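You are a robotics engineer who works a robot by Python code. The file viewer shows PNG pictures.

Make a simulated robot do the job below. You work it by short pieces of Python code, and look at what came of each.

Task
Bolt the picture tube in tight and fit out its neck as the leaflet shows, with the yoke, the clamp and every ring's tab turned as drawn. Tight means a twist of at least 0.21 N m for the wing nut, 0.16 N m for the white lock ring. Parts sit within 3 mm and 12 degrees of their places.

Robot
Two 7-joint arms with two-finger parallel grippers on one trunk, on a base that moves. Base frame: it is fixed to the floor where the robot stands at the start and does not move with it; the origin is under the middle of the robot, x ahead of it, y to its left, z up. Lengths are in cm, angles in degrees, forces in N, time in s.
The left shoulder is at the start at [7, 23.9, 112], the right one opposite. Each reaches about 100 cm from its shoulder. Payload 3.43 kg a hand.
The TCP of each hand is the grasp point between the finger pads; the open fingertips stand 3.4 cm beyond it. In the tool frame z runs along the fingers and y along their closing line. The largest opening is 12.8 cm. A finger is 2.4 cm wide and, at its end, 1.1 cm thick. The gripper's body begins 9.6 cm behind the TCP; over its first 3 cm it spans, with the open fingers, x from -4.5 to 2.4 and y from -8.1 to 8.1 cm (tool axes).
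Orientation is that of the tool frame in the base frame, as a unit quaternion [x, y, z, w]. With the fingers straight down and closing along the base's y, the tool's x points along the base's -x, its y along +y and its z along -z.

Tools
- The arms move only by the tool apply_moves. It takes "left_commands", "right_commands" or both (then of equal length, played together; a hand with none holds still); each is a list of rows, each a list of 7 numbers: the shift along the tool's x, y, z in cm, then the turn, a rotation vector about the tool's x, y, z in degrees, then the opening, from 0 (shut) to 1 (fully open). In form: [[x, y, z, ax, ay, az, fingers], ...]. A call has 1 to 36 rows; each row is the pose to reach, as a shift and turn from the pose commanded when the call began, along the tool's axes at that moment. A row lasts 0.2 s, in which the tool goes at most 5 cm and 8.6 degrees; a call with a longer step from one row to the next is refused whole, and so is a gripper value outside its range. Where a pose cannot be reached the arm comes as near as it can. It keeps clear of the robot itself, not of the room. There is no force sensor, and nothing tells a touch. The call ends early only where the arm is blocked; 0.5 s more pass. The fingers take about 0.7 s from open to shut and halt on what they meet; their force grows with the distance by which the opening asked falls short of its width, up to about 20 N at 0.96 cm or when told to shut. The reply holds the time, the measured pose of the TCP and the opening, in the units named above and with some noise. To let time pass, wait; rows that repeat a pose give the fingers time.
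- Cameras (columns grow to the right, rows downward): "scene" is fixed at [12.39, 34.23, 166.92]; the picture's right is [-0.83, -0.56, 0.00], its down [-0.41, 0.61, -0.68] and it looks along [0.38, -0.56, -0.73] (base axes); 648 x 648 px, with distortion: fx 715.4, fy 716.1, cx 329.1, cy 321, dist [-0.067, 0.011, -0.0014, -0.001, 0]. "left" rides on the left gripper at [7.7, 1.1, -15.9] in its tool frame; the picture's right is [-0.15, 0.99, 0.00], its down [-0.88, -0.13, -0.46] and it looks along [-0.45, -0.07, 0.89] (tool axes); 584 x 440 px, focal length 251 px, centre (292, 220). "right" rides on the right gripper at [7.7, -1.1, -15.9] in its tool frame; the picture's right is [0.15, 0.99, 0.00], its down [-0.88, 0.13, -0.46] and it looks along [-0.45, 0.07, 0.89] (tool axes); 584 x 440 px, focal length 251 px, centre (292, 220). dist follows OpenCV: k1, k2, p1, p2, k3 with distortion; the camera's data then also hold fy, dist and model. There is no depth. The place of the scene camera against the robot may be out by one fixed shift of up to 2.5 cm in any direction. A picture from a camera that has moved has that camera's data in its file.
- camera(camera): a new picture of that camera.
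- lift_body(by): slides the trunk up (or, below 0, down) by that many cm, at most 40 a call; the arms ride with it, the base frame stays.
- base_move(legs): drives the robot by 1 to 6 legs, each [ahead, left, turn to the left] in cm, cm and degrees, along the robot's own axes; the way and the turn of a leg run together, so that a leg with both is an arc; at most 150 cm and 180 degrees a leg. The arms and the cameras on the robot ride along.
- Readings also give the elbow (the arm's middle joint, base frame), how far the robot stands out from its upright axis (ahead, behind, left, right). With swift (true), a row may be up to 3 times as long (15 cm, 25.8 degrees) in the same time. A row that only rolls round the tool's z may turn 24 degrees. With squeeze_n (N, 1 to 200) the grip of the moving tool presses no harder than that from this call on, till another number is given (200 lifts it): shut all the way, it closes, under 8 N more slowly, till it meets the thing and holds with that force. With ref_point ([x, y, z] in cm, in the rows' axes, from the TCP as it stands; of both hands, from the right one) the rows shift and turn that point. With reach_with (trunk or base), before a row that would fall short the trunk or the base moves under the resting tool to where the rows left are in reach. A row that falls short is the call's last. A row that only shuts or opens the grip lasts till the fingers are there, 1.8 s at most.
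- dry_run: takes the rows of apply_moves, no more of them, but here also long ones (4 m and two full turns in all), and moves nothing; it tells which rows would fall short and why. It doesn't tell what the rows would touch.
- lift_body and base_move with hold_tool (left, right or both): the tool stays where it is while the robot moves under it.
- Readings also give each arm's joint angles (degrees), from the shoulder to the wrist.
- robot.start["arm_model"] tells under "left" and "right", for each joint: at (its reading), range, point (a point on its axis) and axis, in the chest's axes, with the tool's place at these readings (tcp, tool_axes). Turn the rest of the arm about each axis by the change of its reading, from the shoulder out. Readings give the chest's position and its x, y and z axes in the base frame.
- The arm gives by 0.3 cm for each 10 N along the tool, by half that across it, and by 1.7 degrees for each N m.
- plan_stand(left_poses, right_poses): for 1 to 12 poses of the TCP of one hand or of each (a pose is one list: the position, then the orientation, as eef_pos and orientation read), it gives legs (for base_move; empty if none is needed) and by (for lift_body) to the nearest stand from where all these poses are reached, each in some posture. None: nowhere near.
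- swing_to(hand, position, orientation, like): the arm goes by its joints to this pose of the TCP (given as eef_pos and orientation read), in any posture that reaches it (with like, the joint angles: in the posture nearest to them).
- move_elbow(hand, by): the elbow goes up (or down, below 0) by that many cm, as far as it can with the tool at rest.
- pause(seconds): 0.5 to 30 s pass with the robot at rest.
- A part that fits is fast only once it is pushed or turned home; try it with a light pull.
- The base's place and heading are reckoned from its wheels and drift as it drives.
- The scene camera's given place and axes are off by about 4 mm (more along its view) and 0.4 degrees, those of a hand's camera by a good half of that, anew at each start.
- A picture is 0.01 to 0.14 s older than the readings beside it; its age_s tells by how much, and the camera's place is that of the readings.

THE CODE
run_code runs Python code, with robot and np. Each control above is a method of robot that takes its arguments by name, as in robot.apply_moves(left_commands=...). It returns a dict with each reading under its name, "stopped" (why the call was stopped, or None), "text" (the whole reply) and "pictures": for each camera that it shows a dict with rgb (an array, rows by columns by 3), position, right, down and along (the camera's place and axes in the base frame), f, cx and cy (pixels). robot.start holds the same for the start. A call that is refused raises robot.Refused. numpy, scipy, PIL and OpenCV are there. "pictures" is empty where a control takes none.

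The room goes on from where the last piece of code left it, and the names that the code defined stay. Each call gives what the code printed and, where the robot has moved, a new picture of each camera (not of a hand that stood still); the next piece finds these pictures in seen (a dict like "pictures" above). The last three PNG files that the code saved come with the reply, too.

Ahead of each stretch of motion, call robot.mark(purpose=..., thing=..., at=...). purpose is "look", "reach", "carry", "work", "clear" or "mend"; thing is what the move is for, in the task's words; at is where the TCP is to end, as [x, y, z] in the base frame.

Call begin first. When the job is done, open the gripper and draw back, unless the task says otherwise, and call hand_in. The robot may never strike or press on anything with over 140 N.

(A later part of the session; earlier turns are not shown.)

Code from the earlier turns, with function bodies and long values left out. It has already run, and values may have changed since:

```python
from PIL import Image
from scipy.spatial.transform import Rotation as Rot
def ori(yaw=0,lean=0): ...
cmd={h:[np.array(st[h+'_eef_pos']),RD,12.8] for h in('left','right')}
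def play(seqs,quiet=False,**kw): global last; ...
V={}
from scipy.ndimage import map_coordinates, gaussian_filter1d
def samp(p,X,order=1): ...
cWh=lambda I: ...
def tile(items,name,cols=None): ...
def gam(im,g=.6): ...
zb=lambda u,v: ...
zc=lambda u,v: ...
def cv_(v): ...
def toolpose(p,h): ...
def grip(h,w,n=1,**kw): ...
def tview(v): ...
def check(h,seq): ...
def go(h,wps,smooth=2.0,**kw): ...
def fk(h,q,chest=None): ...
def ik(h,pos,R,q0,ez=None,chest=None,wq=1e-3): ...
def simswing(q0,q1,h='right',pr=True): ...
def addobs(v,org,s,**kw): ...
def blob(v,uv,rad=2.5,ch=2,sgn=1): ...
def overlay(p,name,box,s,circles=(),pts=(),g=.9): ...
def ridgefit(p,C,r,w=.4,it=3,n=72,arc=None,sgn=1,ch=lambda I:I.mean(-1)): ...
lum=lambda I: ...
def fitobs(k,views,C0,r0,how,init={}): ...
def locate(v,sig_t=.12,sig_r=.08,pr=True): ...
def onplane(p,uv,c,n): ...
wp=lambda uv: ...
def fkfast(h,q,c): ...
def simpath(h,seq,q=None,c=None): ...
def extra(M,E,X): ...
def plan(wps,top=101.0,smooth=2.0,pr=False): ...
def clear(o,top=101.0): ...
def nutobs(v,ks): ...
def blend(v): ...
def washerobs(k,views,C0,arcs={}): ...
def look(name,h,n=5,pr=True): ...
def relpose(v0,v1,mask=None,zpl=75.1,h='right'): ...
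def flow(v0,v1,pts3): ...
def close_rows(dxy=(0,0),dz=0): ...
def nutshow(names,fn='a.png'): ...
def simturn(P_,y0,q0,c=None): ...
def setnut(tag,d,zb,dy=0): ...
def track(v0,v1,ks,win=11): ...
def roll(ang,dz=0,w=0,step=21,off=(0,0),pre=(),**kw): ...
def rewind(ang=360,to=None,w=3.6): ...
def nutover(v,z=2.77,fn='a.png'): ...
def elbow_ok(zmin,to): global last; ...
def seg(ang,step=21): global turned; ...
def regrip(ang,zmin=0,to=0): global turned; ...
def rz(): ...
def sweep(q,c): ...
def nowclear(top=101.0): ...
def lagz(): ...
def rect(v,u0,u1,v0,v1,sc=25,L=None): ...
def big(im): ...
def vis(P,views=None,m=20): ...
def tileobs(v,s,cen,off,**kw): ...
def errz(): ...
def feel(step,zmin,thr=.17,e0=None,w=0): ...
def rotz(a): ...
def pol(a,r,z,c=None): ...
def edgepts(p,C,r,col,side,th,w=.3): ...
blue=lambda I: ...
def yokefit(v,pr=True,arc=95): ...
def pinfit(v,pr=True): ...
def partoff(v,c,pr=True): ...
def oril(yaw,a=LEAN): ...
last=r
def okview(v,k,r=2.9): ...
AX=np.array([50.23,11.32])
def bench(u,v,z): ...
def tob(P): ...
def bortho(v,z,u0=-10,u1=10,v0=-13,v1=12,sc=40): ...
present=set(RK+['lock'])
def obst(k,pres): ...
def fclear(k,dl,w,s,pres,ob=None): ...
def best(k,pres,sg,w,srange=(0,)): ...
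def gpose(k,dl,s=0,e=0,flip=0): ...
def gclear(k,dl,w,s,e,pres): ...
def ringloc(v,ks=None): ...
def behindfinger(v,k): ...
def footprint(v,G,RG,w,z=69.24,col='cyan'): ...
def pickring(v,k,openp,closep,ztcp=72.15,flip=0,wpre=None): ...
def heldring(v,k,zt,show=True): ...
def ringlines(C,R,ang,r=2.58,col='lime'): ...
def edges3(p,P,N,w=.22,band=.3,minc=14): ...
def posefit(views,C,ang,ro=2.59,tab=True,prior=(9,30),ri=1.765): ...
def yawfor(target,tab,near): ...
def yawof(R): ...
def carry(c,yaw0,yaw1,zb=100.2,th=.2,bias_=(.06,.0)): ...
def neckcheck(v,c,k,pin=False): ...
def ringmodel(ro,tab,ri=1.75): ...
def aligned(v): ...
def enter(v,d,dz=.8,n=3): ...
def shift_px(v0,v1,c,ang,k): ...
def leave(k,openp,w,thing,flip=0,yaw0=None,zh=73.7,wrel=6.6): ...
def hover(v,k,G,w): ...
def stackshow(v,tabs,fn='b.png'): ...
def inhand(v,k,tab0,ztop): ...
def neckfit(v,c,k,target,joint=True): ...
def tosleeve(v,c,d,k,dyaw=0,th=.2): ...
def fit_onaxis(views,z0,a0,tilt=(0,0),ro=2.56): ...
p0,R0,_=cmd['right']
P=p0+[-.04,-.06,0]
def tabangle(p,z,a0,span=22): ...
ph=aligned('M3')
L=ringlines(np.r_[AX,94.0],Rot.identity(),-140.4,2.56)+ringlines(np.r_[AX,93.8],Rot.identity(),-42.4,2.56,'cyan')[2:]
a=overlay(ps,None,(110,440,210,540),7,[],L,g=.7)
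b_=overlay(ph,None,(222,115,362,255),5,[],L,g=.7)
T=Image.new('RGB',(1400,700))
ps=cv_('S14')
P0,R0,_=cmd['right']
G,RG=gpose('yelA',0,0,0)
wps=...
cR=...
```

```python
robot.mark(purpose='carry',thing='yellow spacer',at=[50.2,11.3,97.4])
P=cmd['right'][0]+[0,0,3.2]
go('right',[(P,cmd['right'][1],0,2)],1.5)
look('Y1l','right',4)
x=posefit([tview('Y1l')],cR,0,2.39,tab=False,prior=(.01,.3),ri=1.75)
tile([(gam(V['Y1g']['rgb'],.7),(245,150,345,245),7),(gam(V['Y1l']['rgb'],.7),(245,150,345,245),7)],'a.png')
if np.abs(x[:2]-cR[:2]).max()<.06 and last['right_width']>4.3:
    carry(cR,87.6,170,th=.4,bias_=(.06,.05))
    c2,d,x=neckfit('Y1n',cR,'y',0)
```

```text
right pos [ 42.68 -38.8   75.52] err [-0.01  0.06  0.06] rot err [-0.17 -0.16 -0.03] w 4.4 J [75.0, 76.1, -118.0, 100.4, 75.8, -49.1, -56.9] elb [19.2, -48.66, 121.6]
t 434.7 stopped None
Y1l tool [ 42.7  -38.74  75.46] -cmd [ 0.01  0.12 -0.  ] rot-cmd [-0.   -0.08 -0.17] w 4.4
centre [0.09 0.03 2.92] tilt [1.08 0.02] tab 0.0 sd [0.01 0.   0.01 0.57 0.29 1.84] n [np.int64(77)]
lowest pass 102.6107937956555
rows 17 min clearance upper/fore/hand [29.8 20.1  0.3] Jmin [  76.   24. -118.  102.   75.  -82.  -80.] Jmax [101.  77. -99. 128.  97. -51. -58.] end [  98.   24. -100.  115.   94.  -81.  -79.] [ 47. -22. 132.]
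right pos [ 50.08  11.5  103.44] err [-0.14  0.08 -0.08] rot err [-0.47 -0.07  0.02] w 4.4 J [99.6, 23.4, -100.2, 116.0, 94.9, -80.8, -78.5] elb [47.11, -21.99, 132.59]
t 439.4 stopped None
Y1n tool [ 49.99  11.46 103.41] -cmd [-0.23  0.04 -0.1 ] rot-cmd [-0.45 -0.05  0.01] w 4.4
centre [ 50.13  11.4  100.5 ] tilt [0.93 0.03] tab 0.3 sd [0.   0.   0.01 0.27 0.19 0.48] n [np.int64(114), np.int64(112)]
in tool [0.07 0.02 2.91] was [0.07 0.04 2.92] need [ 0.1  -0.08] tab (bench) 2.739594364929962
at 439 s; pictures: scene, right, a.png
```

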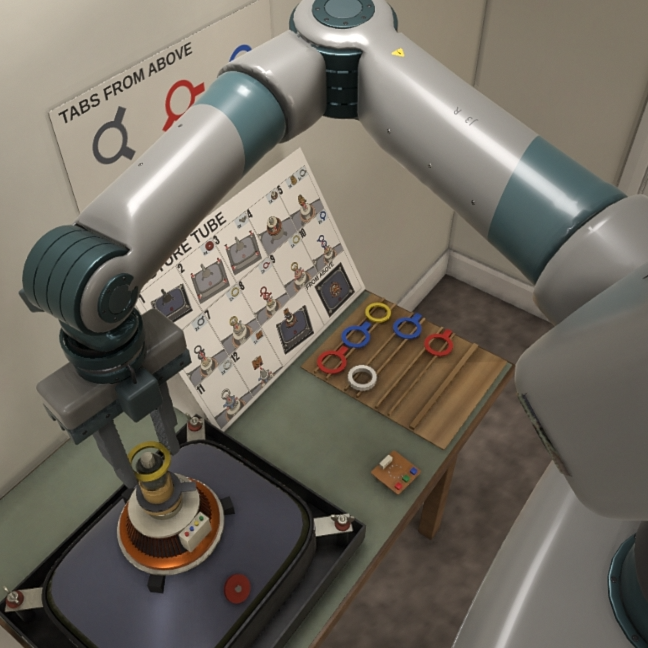

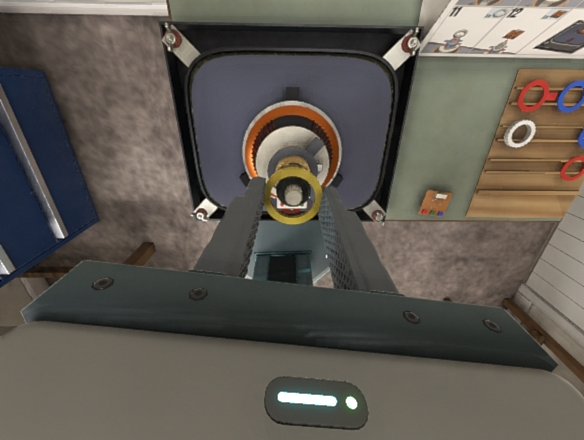

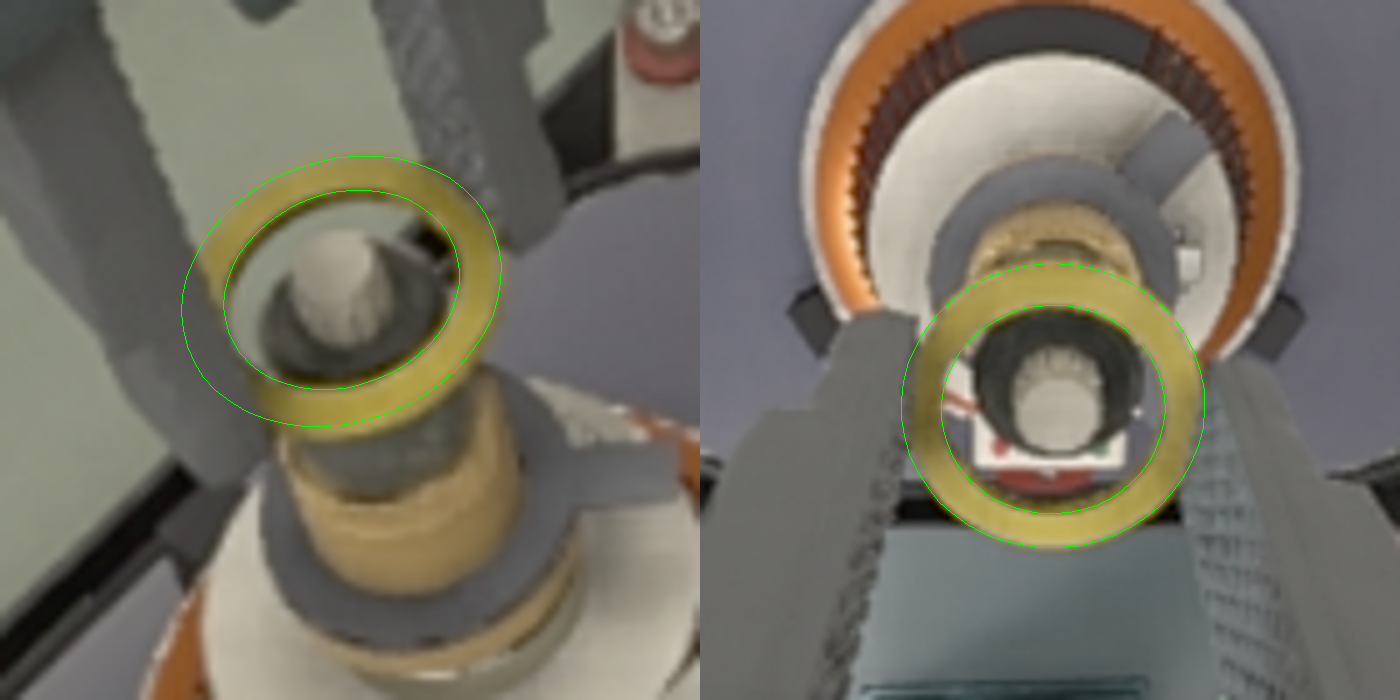

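```python
def stepto(v,c,d,zb,th,gain=.7,rate=.35,dyaw=0):
    """lower the held ring's underside to zb, taking out the measured offset d first"""
    p0,R0,_=cmd['right'];R1=rotz(dyaw)*R0;P=p0+np.r_[d*gain,0];z1=zb+th+c[2]+.06;n=max(2,int(np.ceil((p0[2]-z1)/rate)))
    fr=np.linspace(0,1,n+1)[1:]
    play({'right':[(np.r_[P[:2],p0[2]+(z1-p0[2])*f],R1,0) for f in fr]})
    look(v,'right',4,pr=False);look(v+'S','scene',4)
    o=yokefit(v,False);t,R=toolpose(cv_(v),'right');q=t+R.apply(c);d=(.6*o['disc']+.4*o['rim'])[:2]-q[:2]
    print(v,'need',d,'underside z %.2f'%(q[2]-th),'errz %.2f'%errz(),'w',last['right_width'])
    return d
def showheld(vs,c,k,target=None,fn='a.png'):
    T=Image.new('RGB',(600*len(vs),1200));ro=2.56 if k[0]!='y' else 2.39
    for i,v in enumerate(vs):
        ph=aligned(v);t,R=toolpose(ph,'right');L=ringlines(t+R.apply(c),Rot.identity(),None if target is None else target-2.4,ro)
        T.paste(overlay(cv_(v+'S'),None,(108,432,208,532),6,[],L,g=.7),(600*i,0));T.paste(overlay(ph,None,(232,135,352,255),5,[],L,g=.7),(600*i,600))
    T.save(fn)
cR=np.array([.07,.025,2.92])
d=stepto('Y1a',cR,d,96.85,.4,rate=1.2)
if np.linalg.norm(d)<.14:
    d=stepto('Y1b',cR,d,95.85,.4)
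    showheld(['Y1a','Y1b'],cR,'y')
```

```text
right pos [ 50.3   11.32 100.25] err [ 0.   -0.04  0.02] rot err [-0.26 -0.32  0.02] w 4.4 J [97.0, 23.3, -102.6, 115.9, 91.0, -78.6, -78.1] elb [47.37, -21.97, 130.81]
t 440.5 stopped None
Y1a need [-0.06  0.02] underside z 96.92 errz 0.02 w 4.4
right pos [50.14 11.2  99.2 ] err [-0.11 -0.18 -0.03] rot err [-0.26 -0.32 -0.1 ] w 4.4 J [96.1, 23.4, -103.1, 116.0, 89.8, -78.1, -77.9] elb [47.53, -21.86, 130.02]
t 441.5 stopped None
Y1b need [-0.03  0.14] underside z 95.80 errz -0.03 w 4.4
at 442 s; pictures: scene, right, a.png
```

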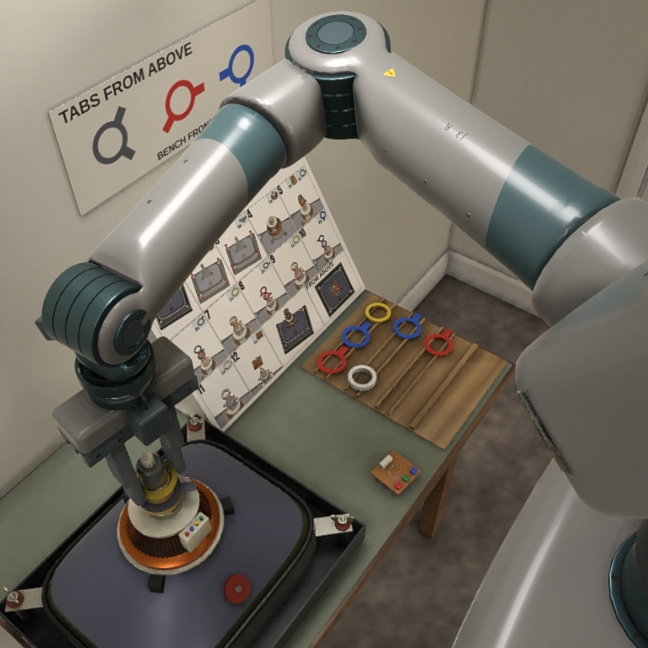

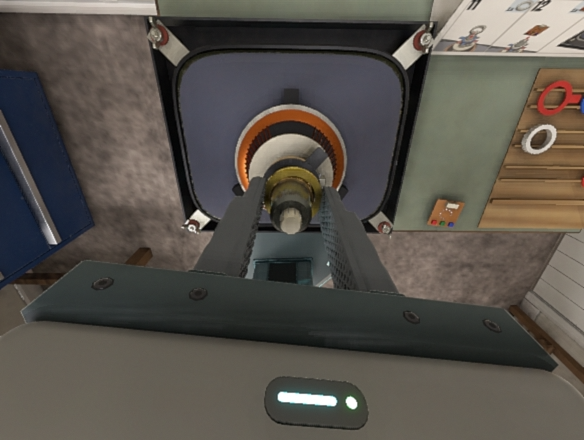

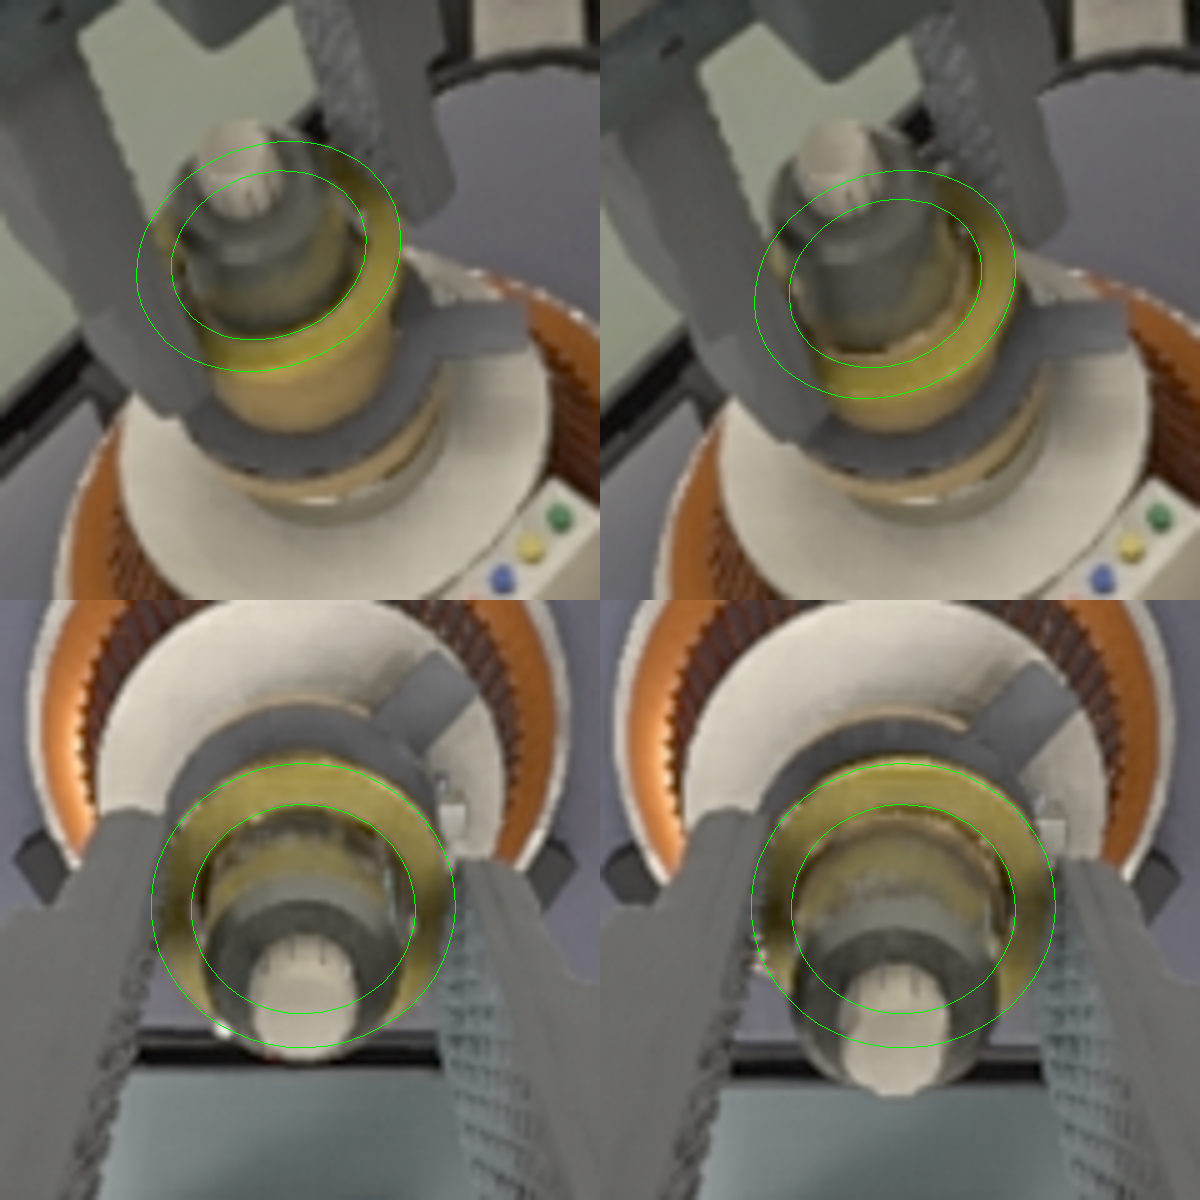

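```python
d=stepto('Y1c',cR,d,95.25,.4,gain=.5,rate=.2)
showheld(['Y1b','Y1c'],cR,'y')
```

```text
right pos [50.02 11.41 99.08] err [-0.22 -0.04  0.45] rot err [-0.29 -0.67 -0.1 ] w 4.4 J [95.8, 23.2, -103.3, 116.0, 89.2, -78.0, -77.5] elb [47.76, -21.77, 130.03]
t 442.4 stopped None
Y1c need [0.   0.01] underside z 95.71 errz 0.45 w 4.4
at 442 s; pictures: scene, a.png
```

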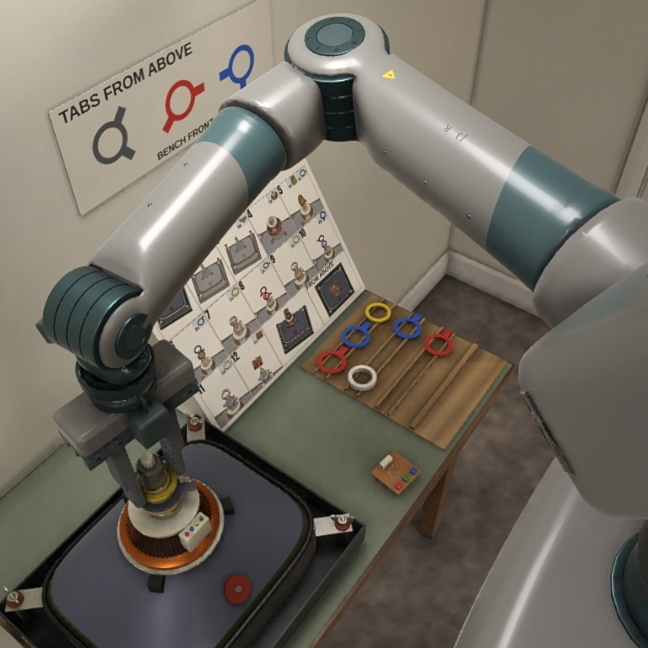

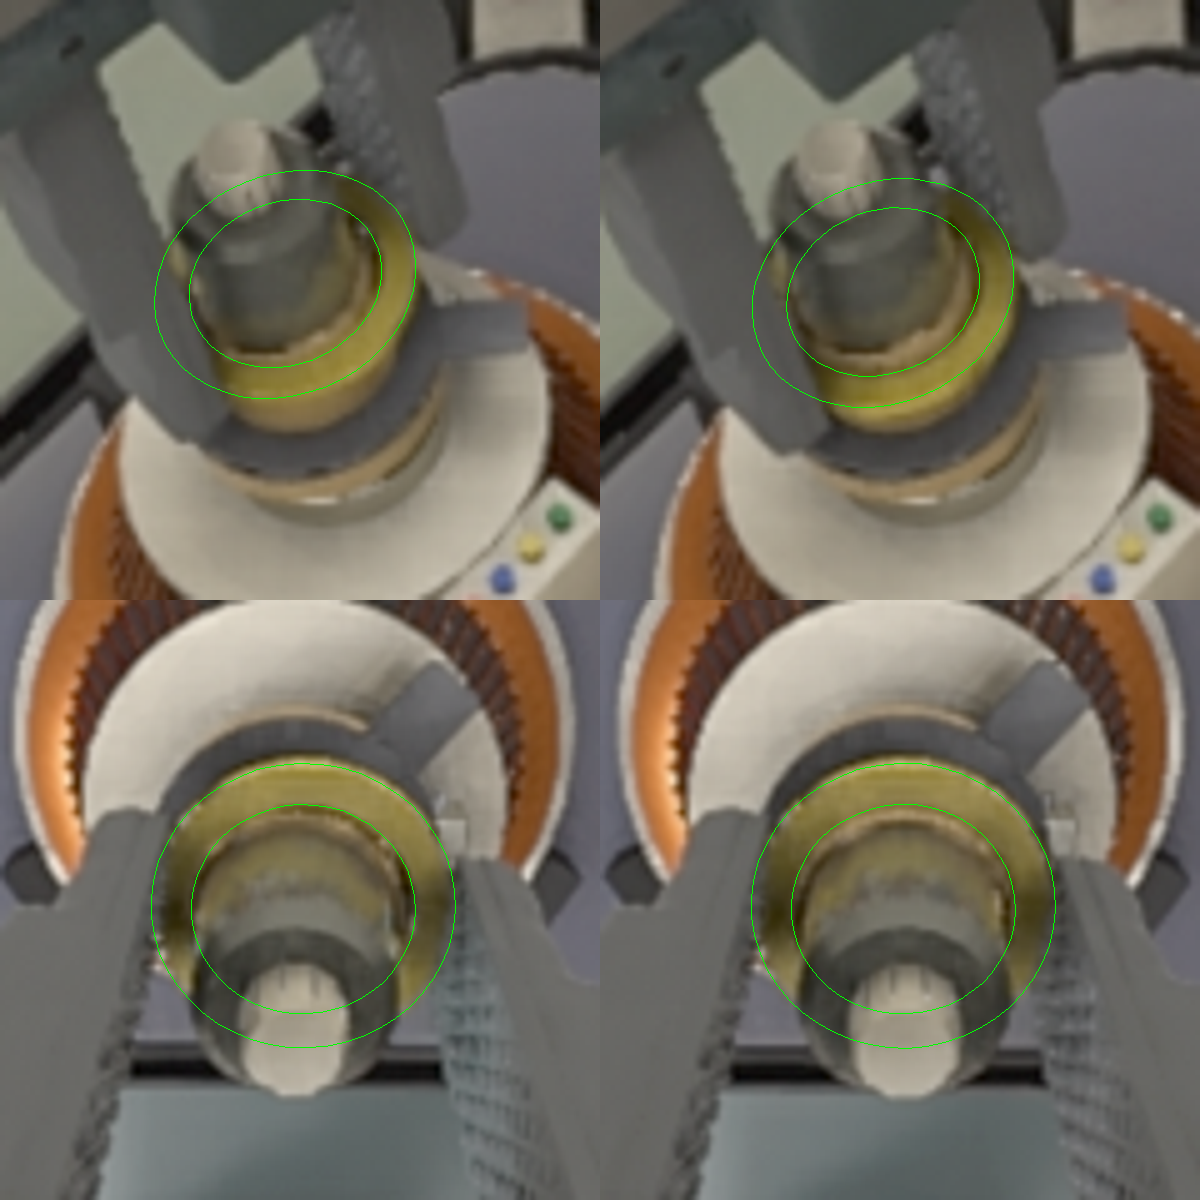

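```python
p0,R0,_=cmd['right']
play({'right':[(p0+[0,0,.35],R0,0),(p0+[.1,0,.35],R0,0),(p0+[.1,0,.35],R0,0),(p0+[.08,0,.2],R0,0),(p0+[.06,0,0.05],R0,0)]})
def measure(v,c,th):
    look(v,'right',4,pr=False);look(v+'S','scene',4)
    o=yokefit(v,False);t,R=toolpose(cv_(v),'right');q=t+R.apply(c);d=(.6*o['disc']+.4*o['rim'])[:2]-q[:2]
    print(v,'need',d,'underside z %.2f'%(q[2]-th),'errz %.2f'%errz(),'w',last['right_width']);return d
d=measure('Y1d',cR,.4)
showheld(['Y1c','Y1d'],cR,'y')
```

```text
right pos [50.22 11.41 98.81] err [-0.08 -0.04  0.13] rot err [-0.25 -0.21 -0.21] w 4.4 J [95.6, 23.2, -103.3, 115.8, 89.3, -78.0, -77.8] elb [47.49, -21.69, 129.5]
t 443.7 stopped None
Y1d need [-0.06  0.05] underside z 95.43 errz 0.13 w 4.4
at 444 s; pictures: scene, a.png
```

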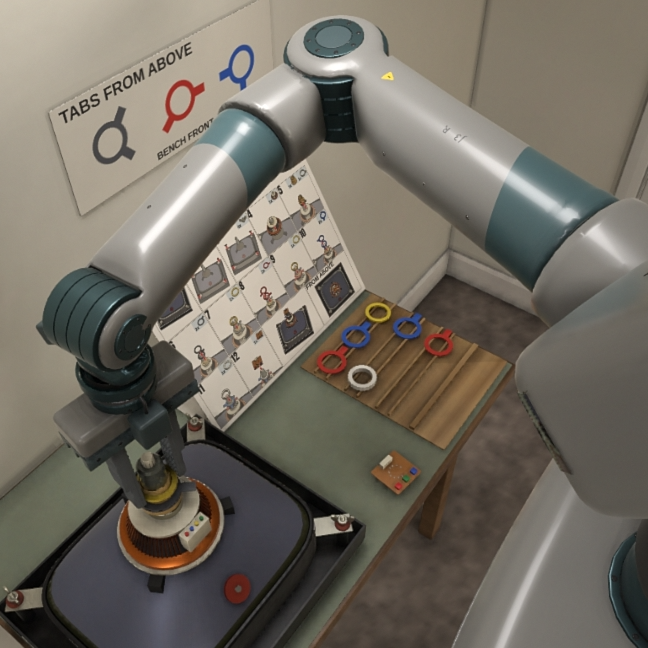

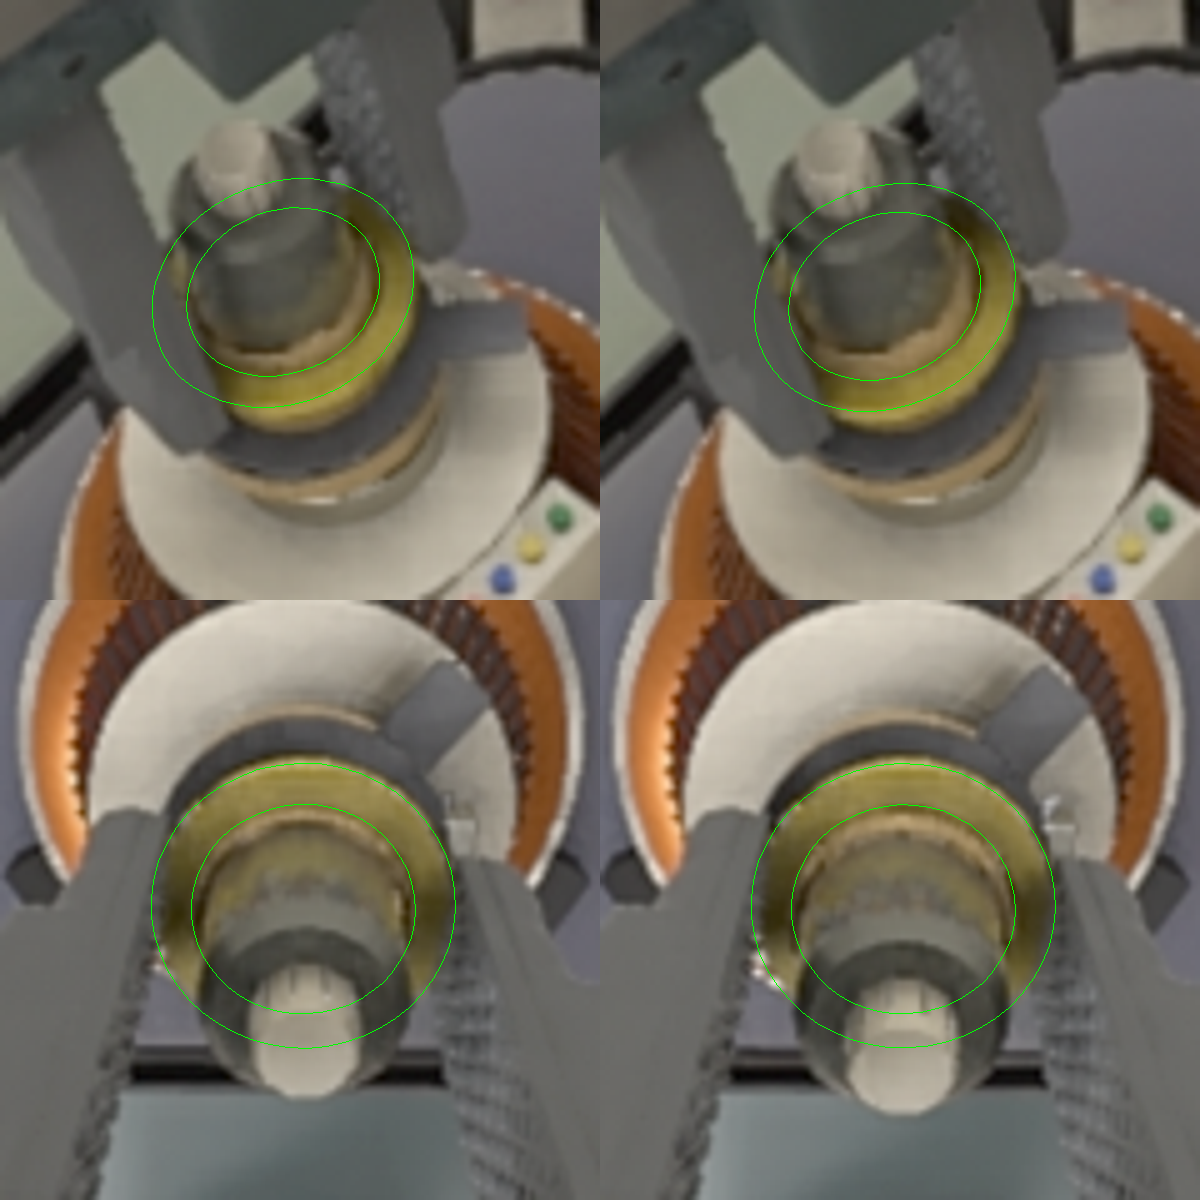

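```python
d=stepto('Y1e',cR,np.array([-.02,.02]),94.75,.4,rate=.25)
if errz()<.25:
    d=stepto('Y1f',cR,np.array([0,0.]),94.05,.4,rate=.25)
    showheld(['Y1e','Y1f'],cR,'y')
else: showheld(['Y1d','Y1e'],cR,'y')
```

```text
right pos [50.1  11.59 98.12] err [-0.18  0.13 -0.01] rot err [-0.26 -0.32 -0.21] w 4.4 J [95.0, 23.0, -103.6, 115.6, 88.6, -77.7, -77.7] elb [47.67, -21.48, 129.21]
t 444.6 stopped None
Y1e need [-0.09 -0.01] underside z 94.81 errz -0.01 w 4.4
right pos [50.06 11.51 97.37] err [-0.22  0.05 -0.06] rot err [-0.26 -0.32 -0.21] w 4.4 J [94.4, 22.9, -103.9, 115.5, 87.8, -77.4, -77.4] elb [47.75, -21.4, 128.71]
t 445.4 stopped None
Y1f need [ 0.   -0.09] underside z 94.07 errz -0.06 w 4.4
at 445 s; pictures: scene, right, a.png
```

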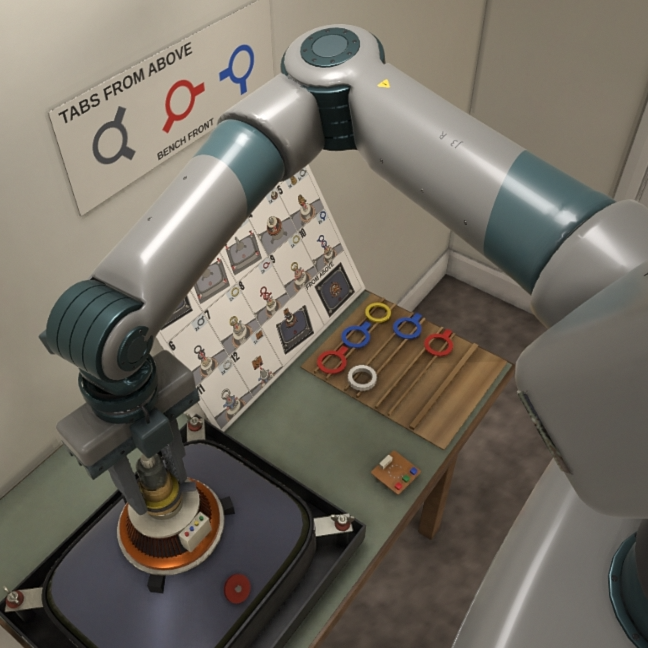

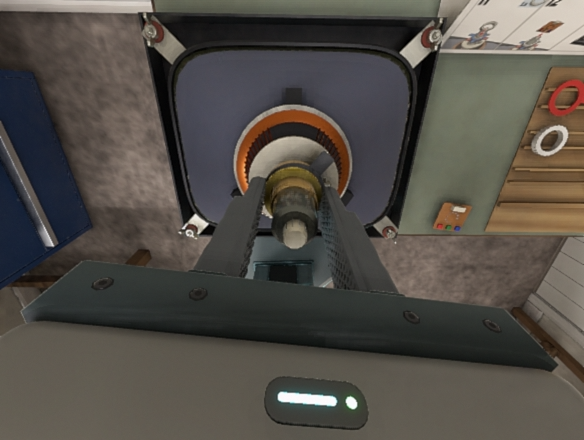

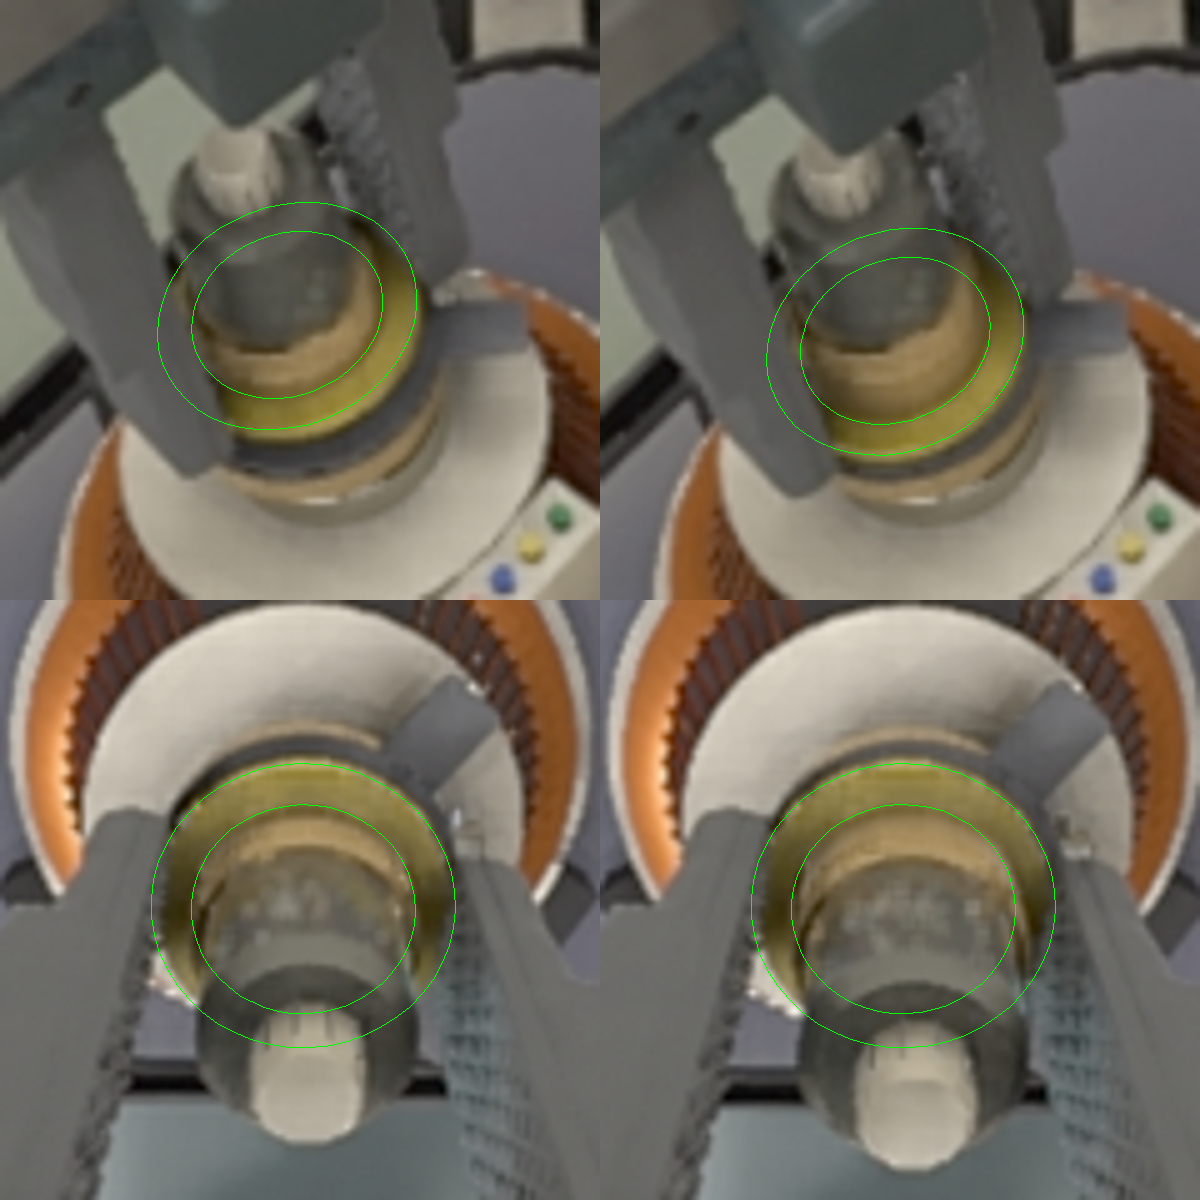

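```python
for k,L in (('redB',[(38,6.8,-.2,0),(38,6.8,-.2,.1),(31,5.8,-.2,.1),(28,5.8,-.2,.15),(28,4.95,-.2,.1),(28,4.95,-.2,.15),(26,4.95,-.25,.1)]),('redA',[(31,6.8,.4,0),(33,6.8,.3,0),(35,7.0,.3,0),(24,5.8,.3,0),(22,4.95,.3,0),(20,4.95,.3,0),(20,4.95,.2,0),(20,5.8,.2,0),(18,4.95,.2,0)])):
    for a in L: print(k,a,gclear(k,*a,present))
G=leave('redB',(38,-.2,.05),6.8,('yellow spacer','red ring'),yaw0=170,zh=73.8,wrel=6.2)
hover('R1h','redB',G,6.8)
ps=cv_('R1hS');overlay(ps,'b.png',(105,440,210,545),8,[(np.r_[AX,94.4],2.39,'red')],ringlines(np.r_[AX,94.0],Rot.identity(),-137.9,2.56)[2:],g=.8)
```

```text
redB (38, 6.8, -0.2, 0) [0.4  0.39]
redB (38, 6.8, -0.2, 0.1) [0.42 0.31]
redB (31, 5.8, -0.2, 0.1) [0.18 0.26]
redB (28, 5.8, -0.2, 0.15) [0.08 0.35]
redB (28, 4.95, -0.2, 0.1) [0.35 0.02]
redB (28, 4.95, -0.2, 0.15) [ 0.38 -0.  ]
redB (26, 4.95, -0.25, 0.1) [0.32 0.08]
redA (31, 6.8, 0.4, 0) [0.32 0.31]
redA (33, 6.8, 0.3, 0) [0.37 0.25]
redA (35, 7.0, 0.3, 0) [0.48 0.23]
redA (24, 5.8, 0.3, 0) [0.14 0.26]
redA (22, 4.95, 0.3, 0) [ 0.41 -0.02]
redA (20, 4.95, 0.3, 0) [0.37 0.03]
redA (20, 4.95, 0.2, 0) [0.32 0.07]
redA (20, 5.8, 0.2, 0) [-0.03  0.47]
redA (18, 4.95, 0.2, 0) [0.29 0.14]
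lowest pass 102.9578760459786
rows 19 min clearance upper/fore/hand [26.5 14.9  1.1] Jmin [  73.   23. -113.   83.   80.  -82.  -97.] Jmax [102.  61. -99. 124.  98. -52. -74.] end [  73.   58. -113.   83.   85.  -52.  -97.] [ 31. -42. 118.]
right pos [ 55.95 -32.66  73.81] err [ 0.06 -0.3   0.01] rot err [ 0.1  -0.31  0.14] w 6.77 J [74.1, 58.5, -113.0, 83.7, 84.2, -52.4, -96.6] elb [30.49, -42.46, 118.24]
t 450.4 stopped None
R1h tool [ 56.   -32.65  73.78] -cmd [ 0.12 -0.29 -0.02] rot-cmd [ 0.1  -0.33 -0.01] w 6.77
R1h tool [ 55.95 -32.65  73.75] -cmd [ 0.07 -0.29 -0.05] E [ 0.03  0.02  0.04 -0.    0.02 -0.03] {'bluA': [0.0, -0.1], 'bluB': [-0.1, 0.0], 'redA': [0.0, -0.1], 'redB': [-0.1, 0.0], 'yelB': [0.0, 0.1], 'lock': [0.1, -0.0]}
to go [-0.1   0.29 -4.51]
at 450 s; pictures: scene, right, a.png, b.png
```

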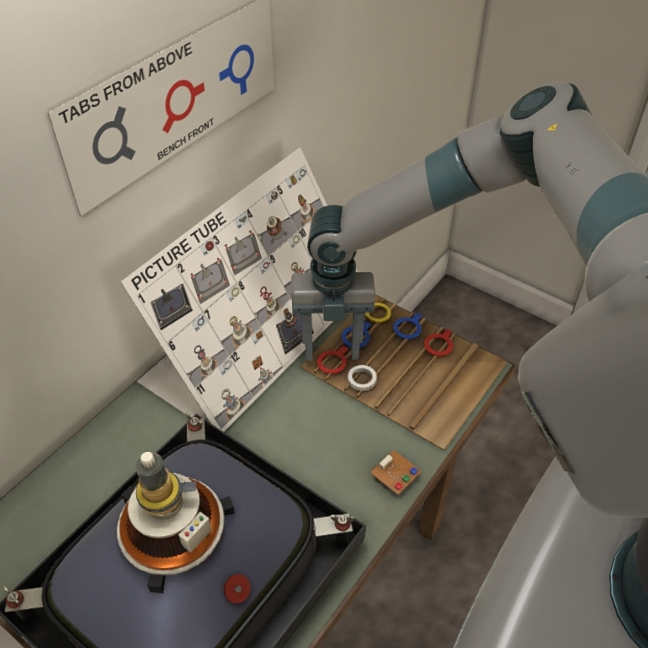

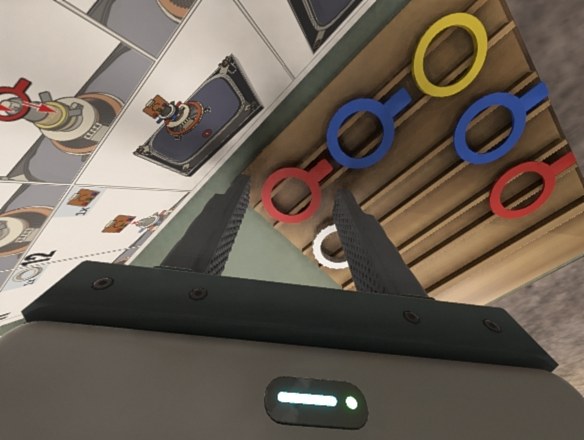

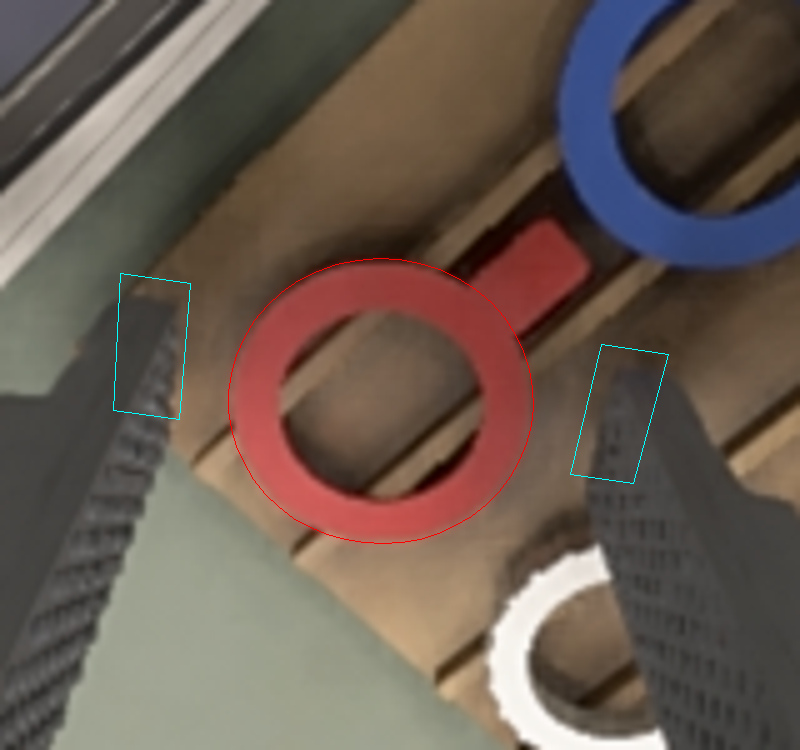

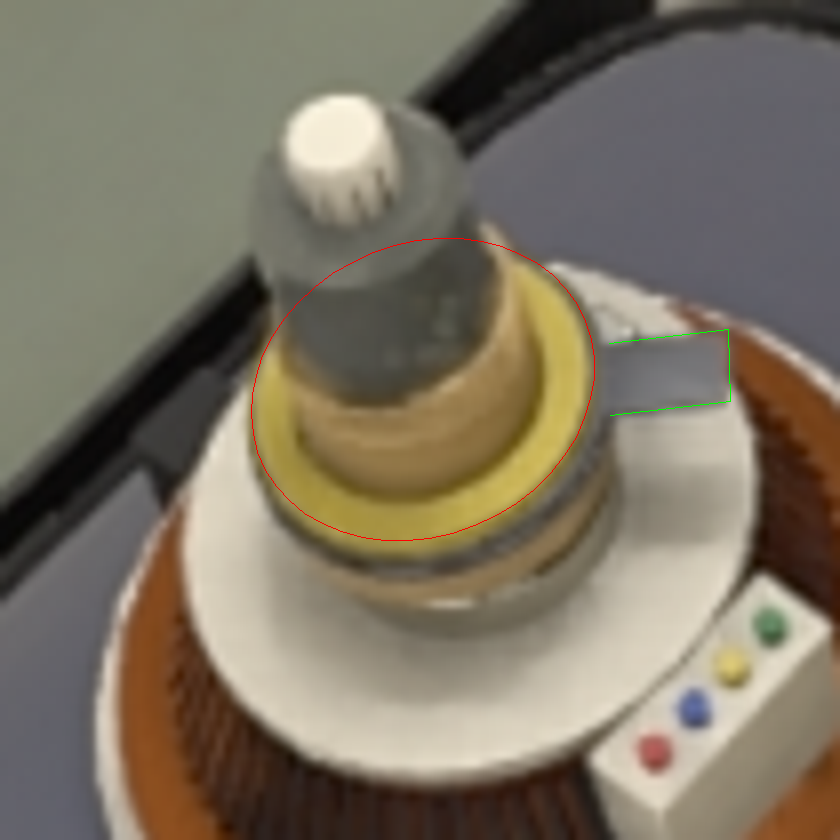

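```python
cR=None
if pickring('R1h','redB',(38,-.2,.05),(27,-.2,0.0),wpre=5.75):
    cR,tab=inhand('R1g','redB',27,69.23)
```

```text
right pos [ 55.91 -32.26  72.17] err [ 0.09 -0.11 -0.  ] rot err [ 0.1  -0.31  0.14] w 6.77 J [72.3, 57.3, -112.9, 82.4, 83.7, -51.0, -96.2] elb [31.13, -42.29, 117.1]
t 452.2 stopped None
right pos [ 55.8  -32.17  72.18] err [0.06 0.03 0.01] rot err [0.16 0.03 0.15] w 4.93 J [71.4, 57.0, -112.4, 81.8, 83.7, -51.0, -85.5] elb [31.22, -41.92, 117.46]
t 454.2 stopped None
R1g tool [ 55.8  -32.13  72.12] -cmd [ 0.06  0.06 -0.06] rot-cmd [0.09 0.02 0.  ] w 4.93
R1g tool [ 55.79 -32.18  72.12] -cmd [ 0.04  0.02 -0.05] E [ 0.04 -0.03 -0.02 -0.   -0.   -0.01] {'bluA': [-0.1, -0.1], 'bluB': [0.2, 0.0], 'lock': [-0.1, 0.1]}
centre [0.06 0.03 2.89] tilt [ 1.12 -0.01] tab 26.9 sd [0.   0.   0.01 0.37 0.24 0.11] n [np.int64(124)]
at 454 s; pictures: scene, right, a.png
```

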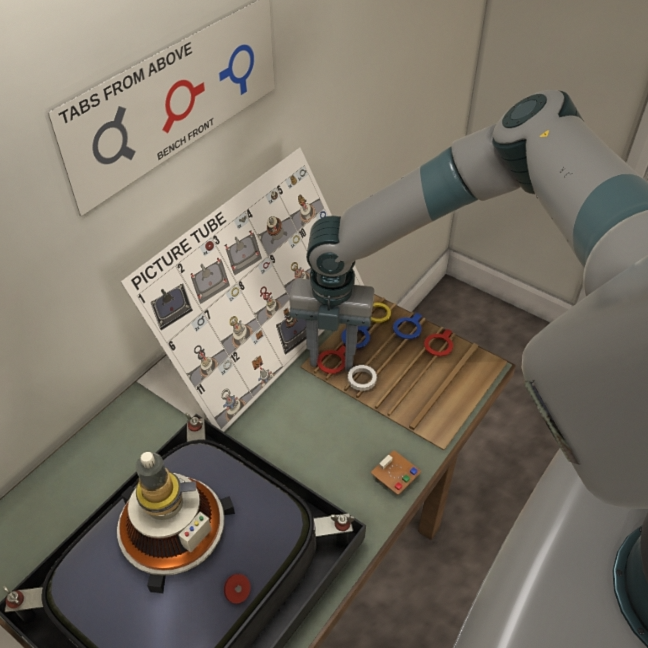

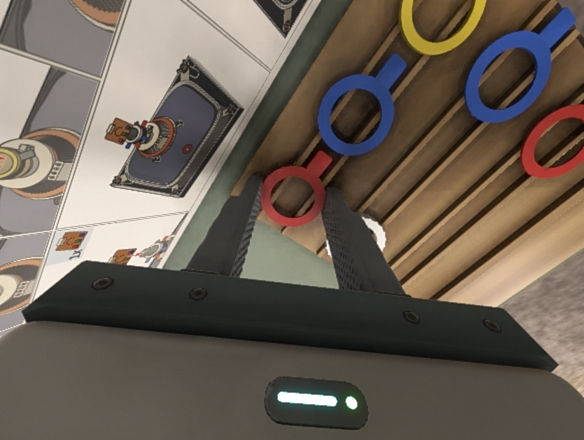

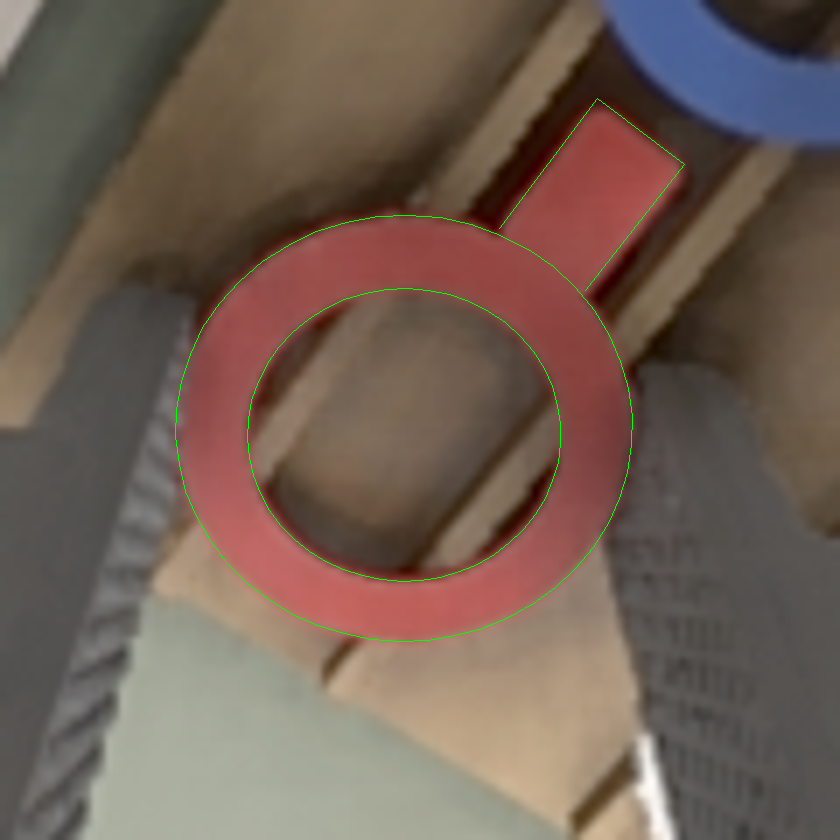

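```python
robot.mark(purpose='carry',thing='red ring',at=[50.25,11.3,97.8])
BI=np.array([.045,.02])
cR=cR+[-.02,0,.04]
y1=yawfor(-89.5,tab,110);print(y1)
carry(cR,114.6,y1,bias_=(.11,.05))
c2,d,x=neckfit('R1n',cR,'r',-89.5)
```

```text
115.01887849896104
lowest pass 102.34230876215472
rows 18 min clearance upper/fore/hand [29.6 19.9  1.1] Jmin [  72.   24. -112.   82.   81.  -83.  -86.] Jmax [101.  63. -99. 125.  97. -52. -25.] end [  98.   24. -100.  115.   94.  -81.  -25.] [ 47. -22. 132.]
right pos [ 50.18  11.38 103.45] err [-0.17 -0.04  0.12] rot err [-0.22 -0.13  0.14] w 4.93 J [98.8, 23.7, -99.6, 116.0, 94.3, -81.2, -23.9] elb [46.89, -21.71, 132.07]
t 459.1 stopped None
R1n tool [ 50.14  11.44 103.4 ] -cmd [-0.21  0.02  0.07] rot-cmd [-0.14 -0.11  0.05] w 4.93
centre [ 50.22  11.36 100.44] tilt [ 0.47 -0.82] tab -92.5 sd [0.   0.   0.01 0.23 0.24 0.12] n [np.int64(156), np.int64(111)]
in tool [0.   0.03 2.97] was [0.04 0.03 2.93] need [ 0.01 -0.04] tab (bench) -90.13556734784075
at 459 s; pictures: scene, right, a.png
```

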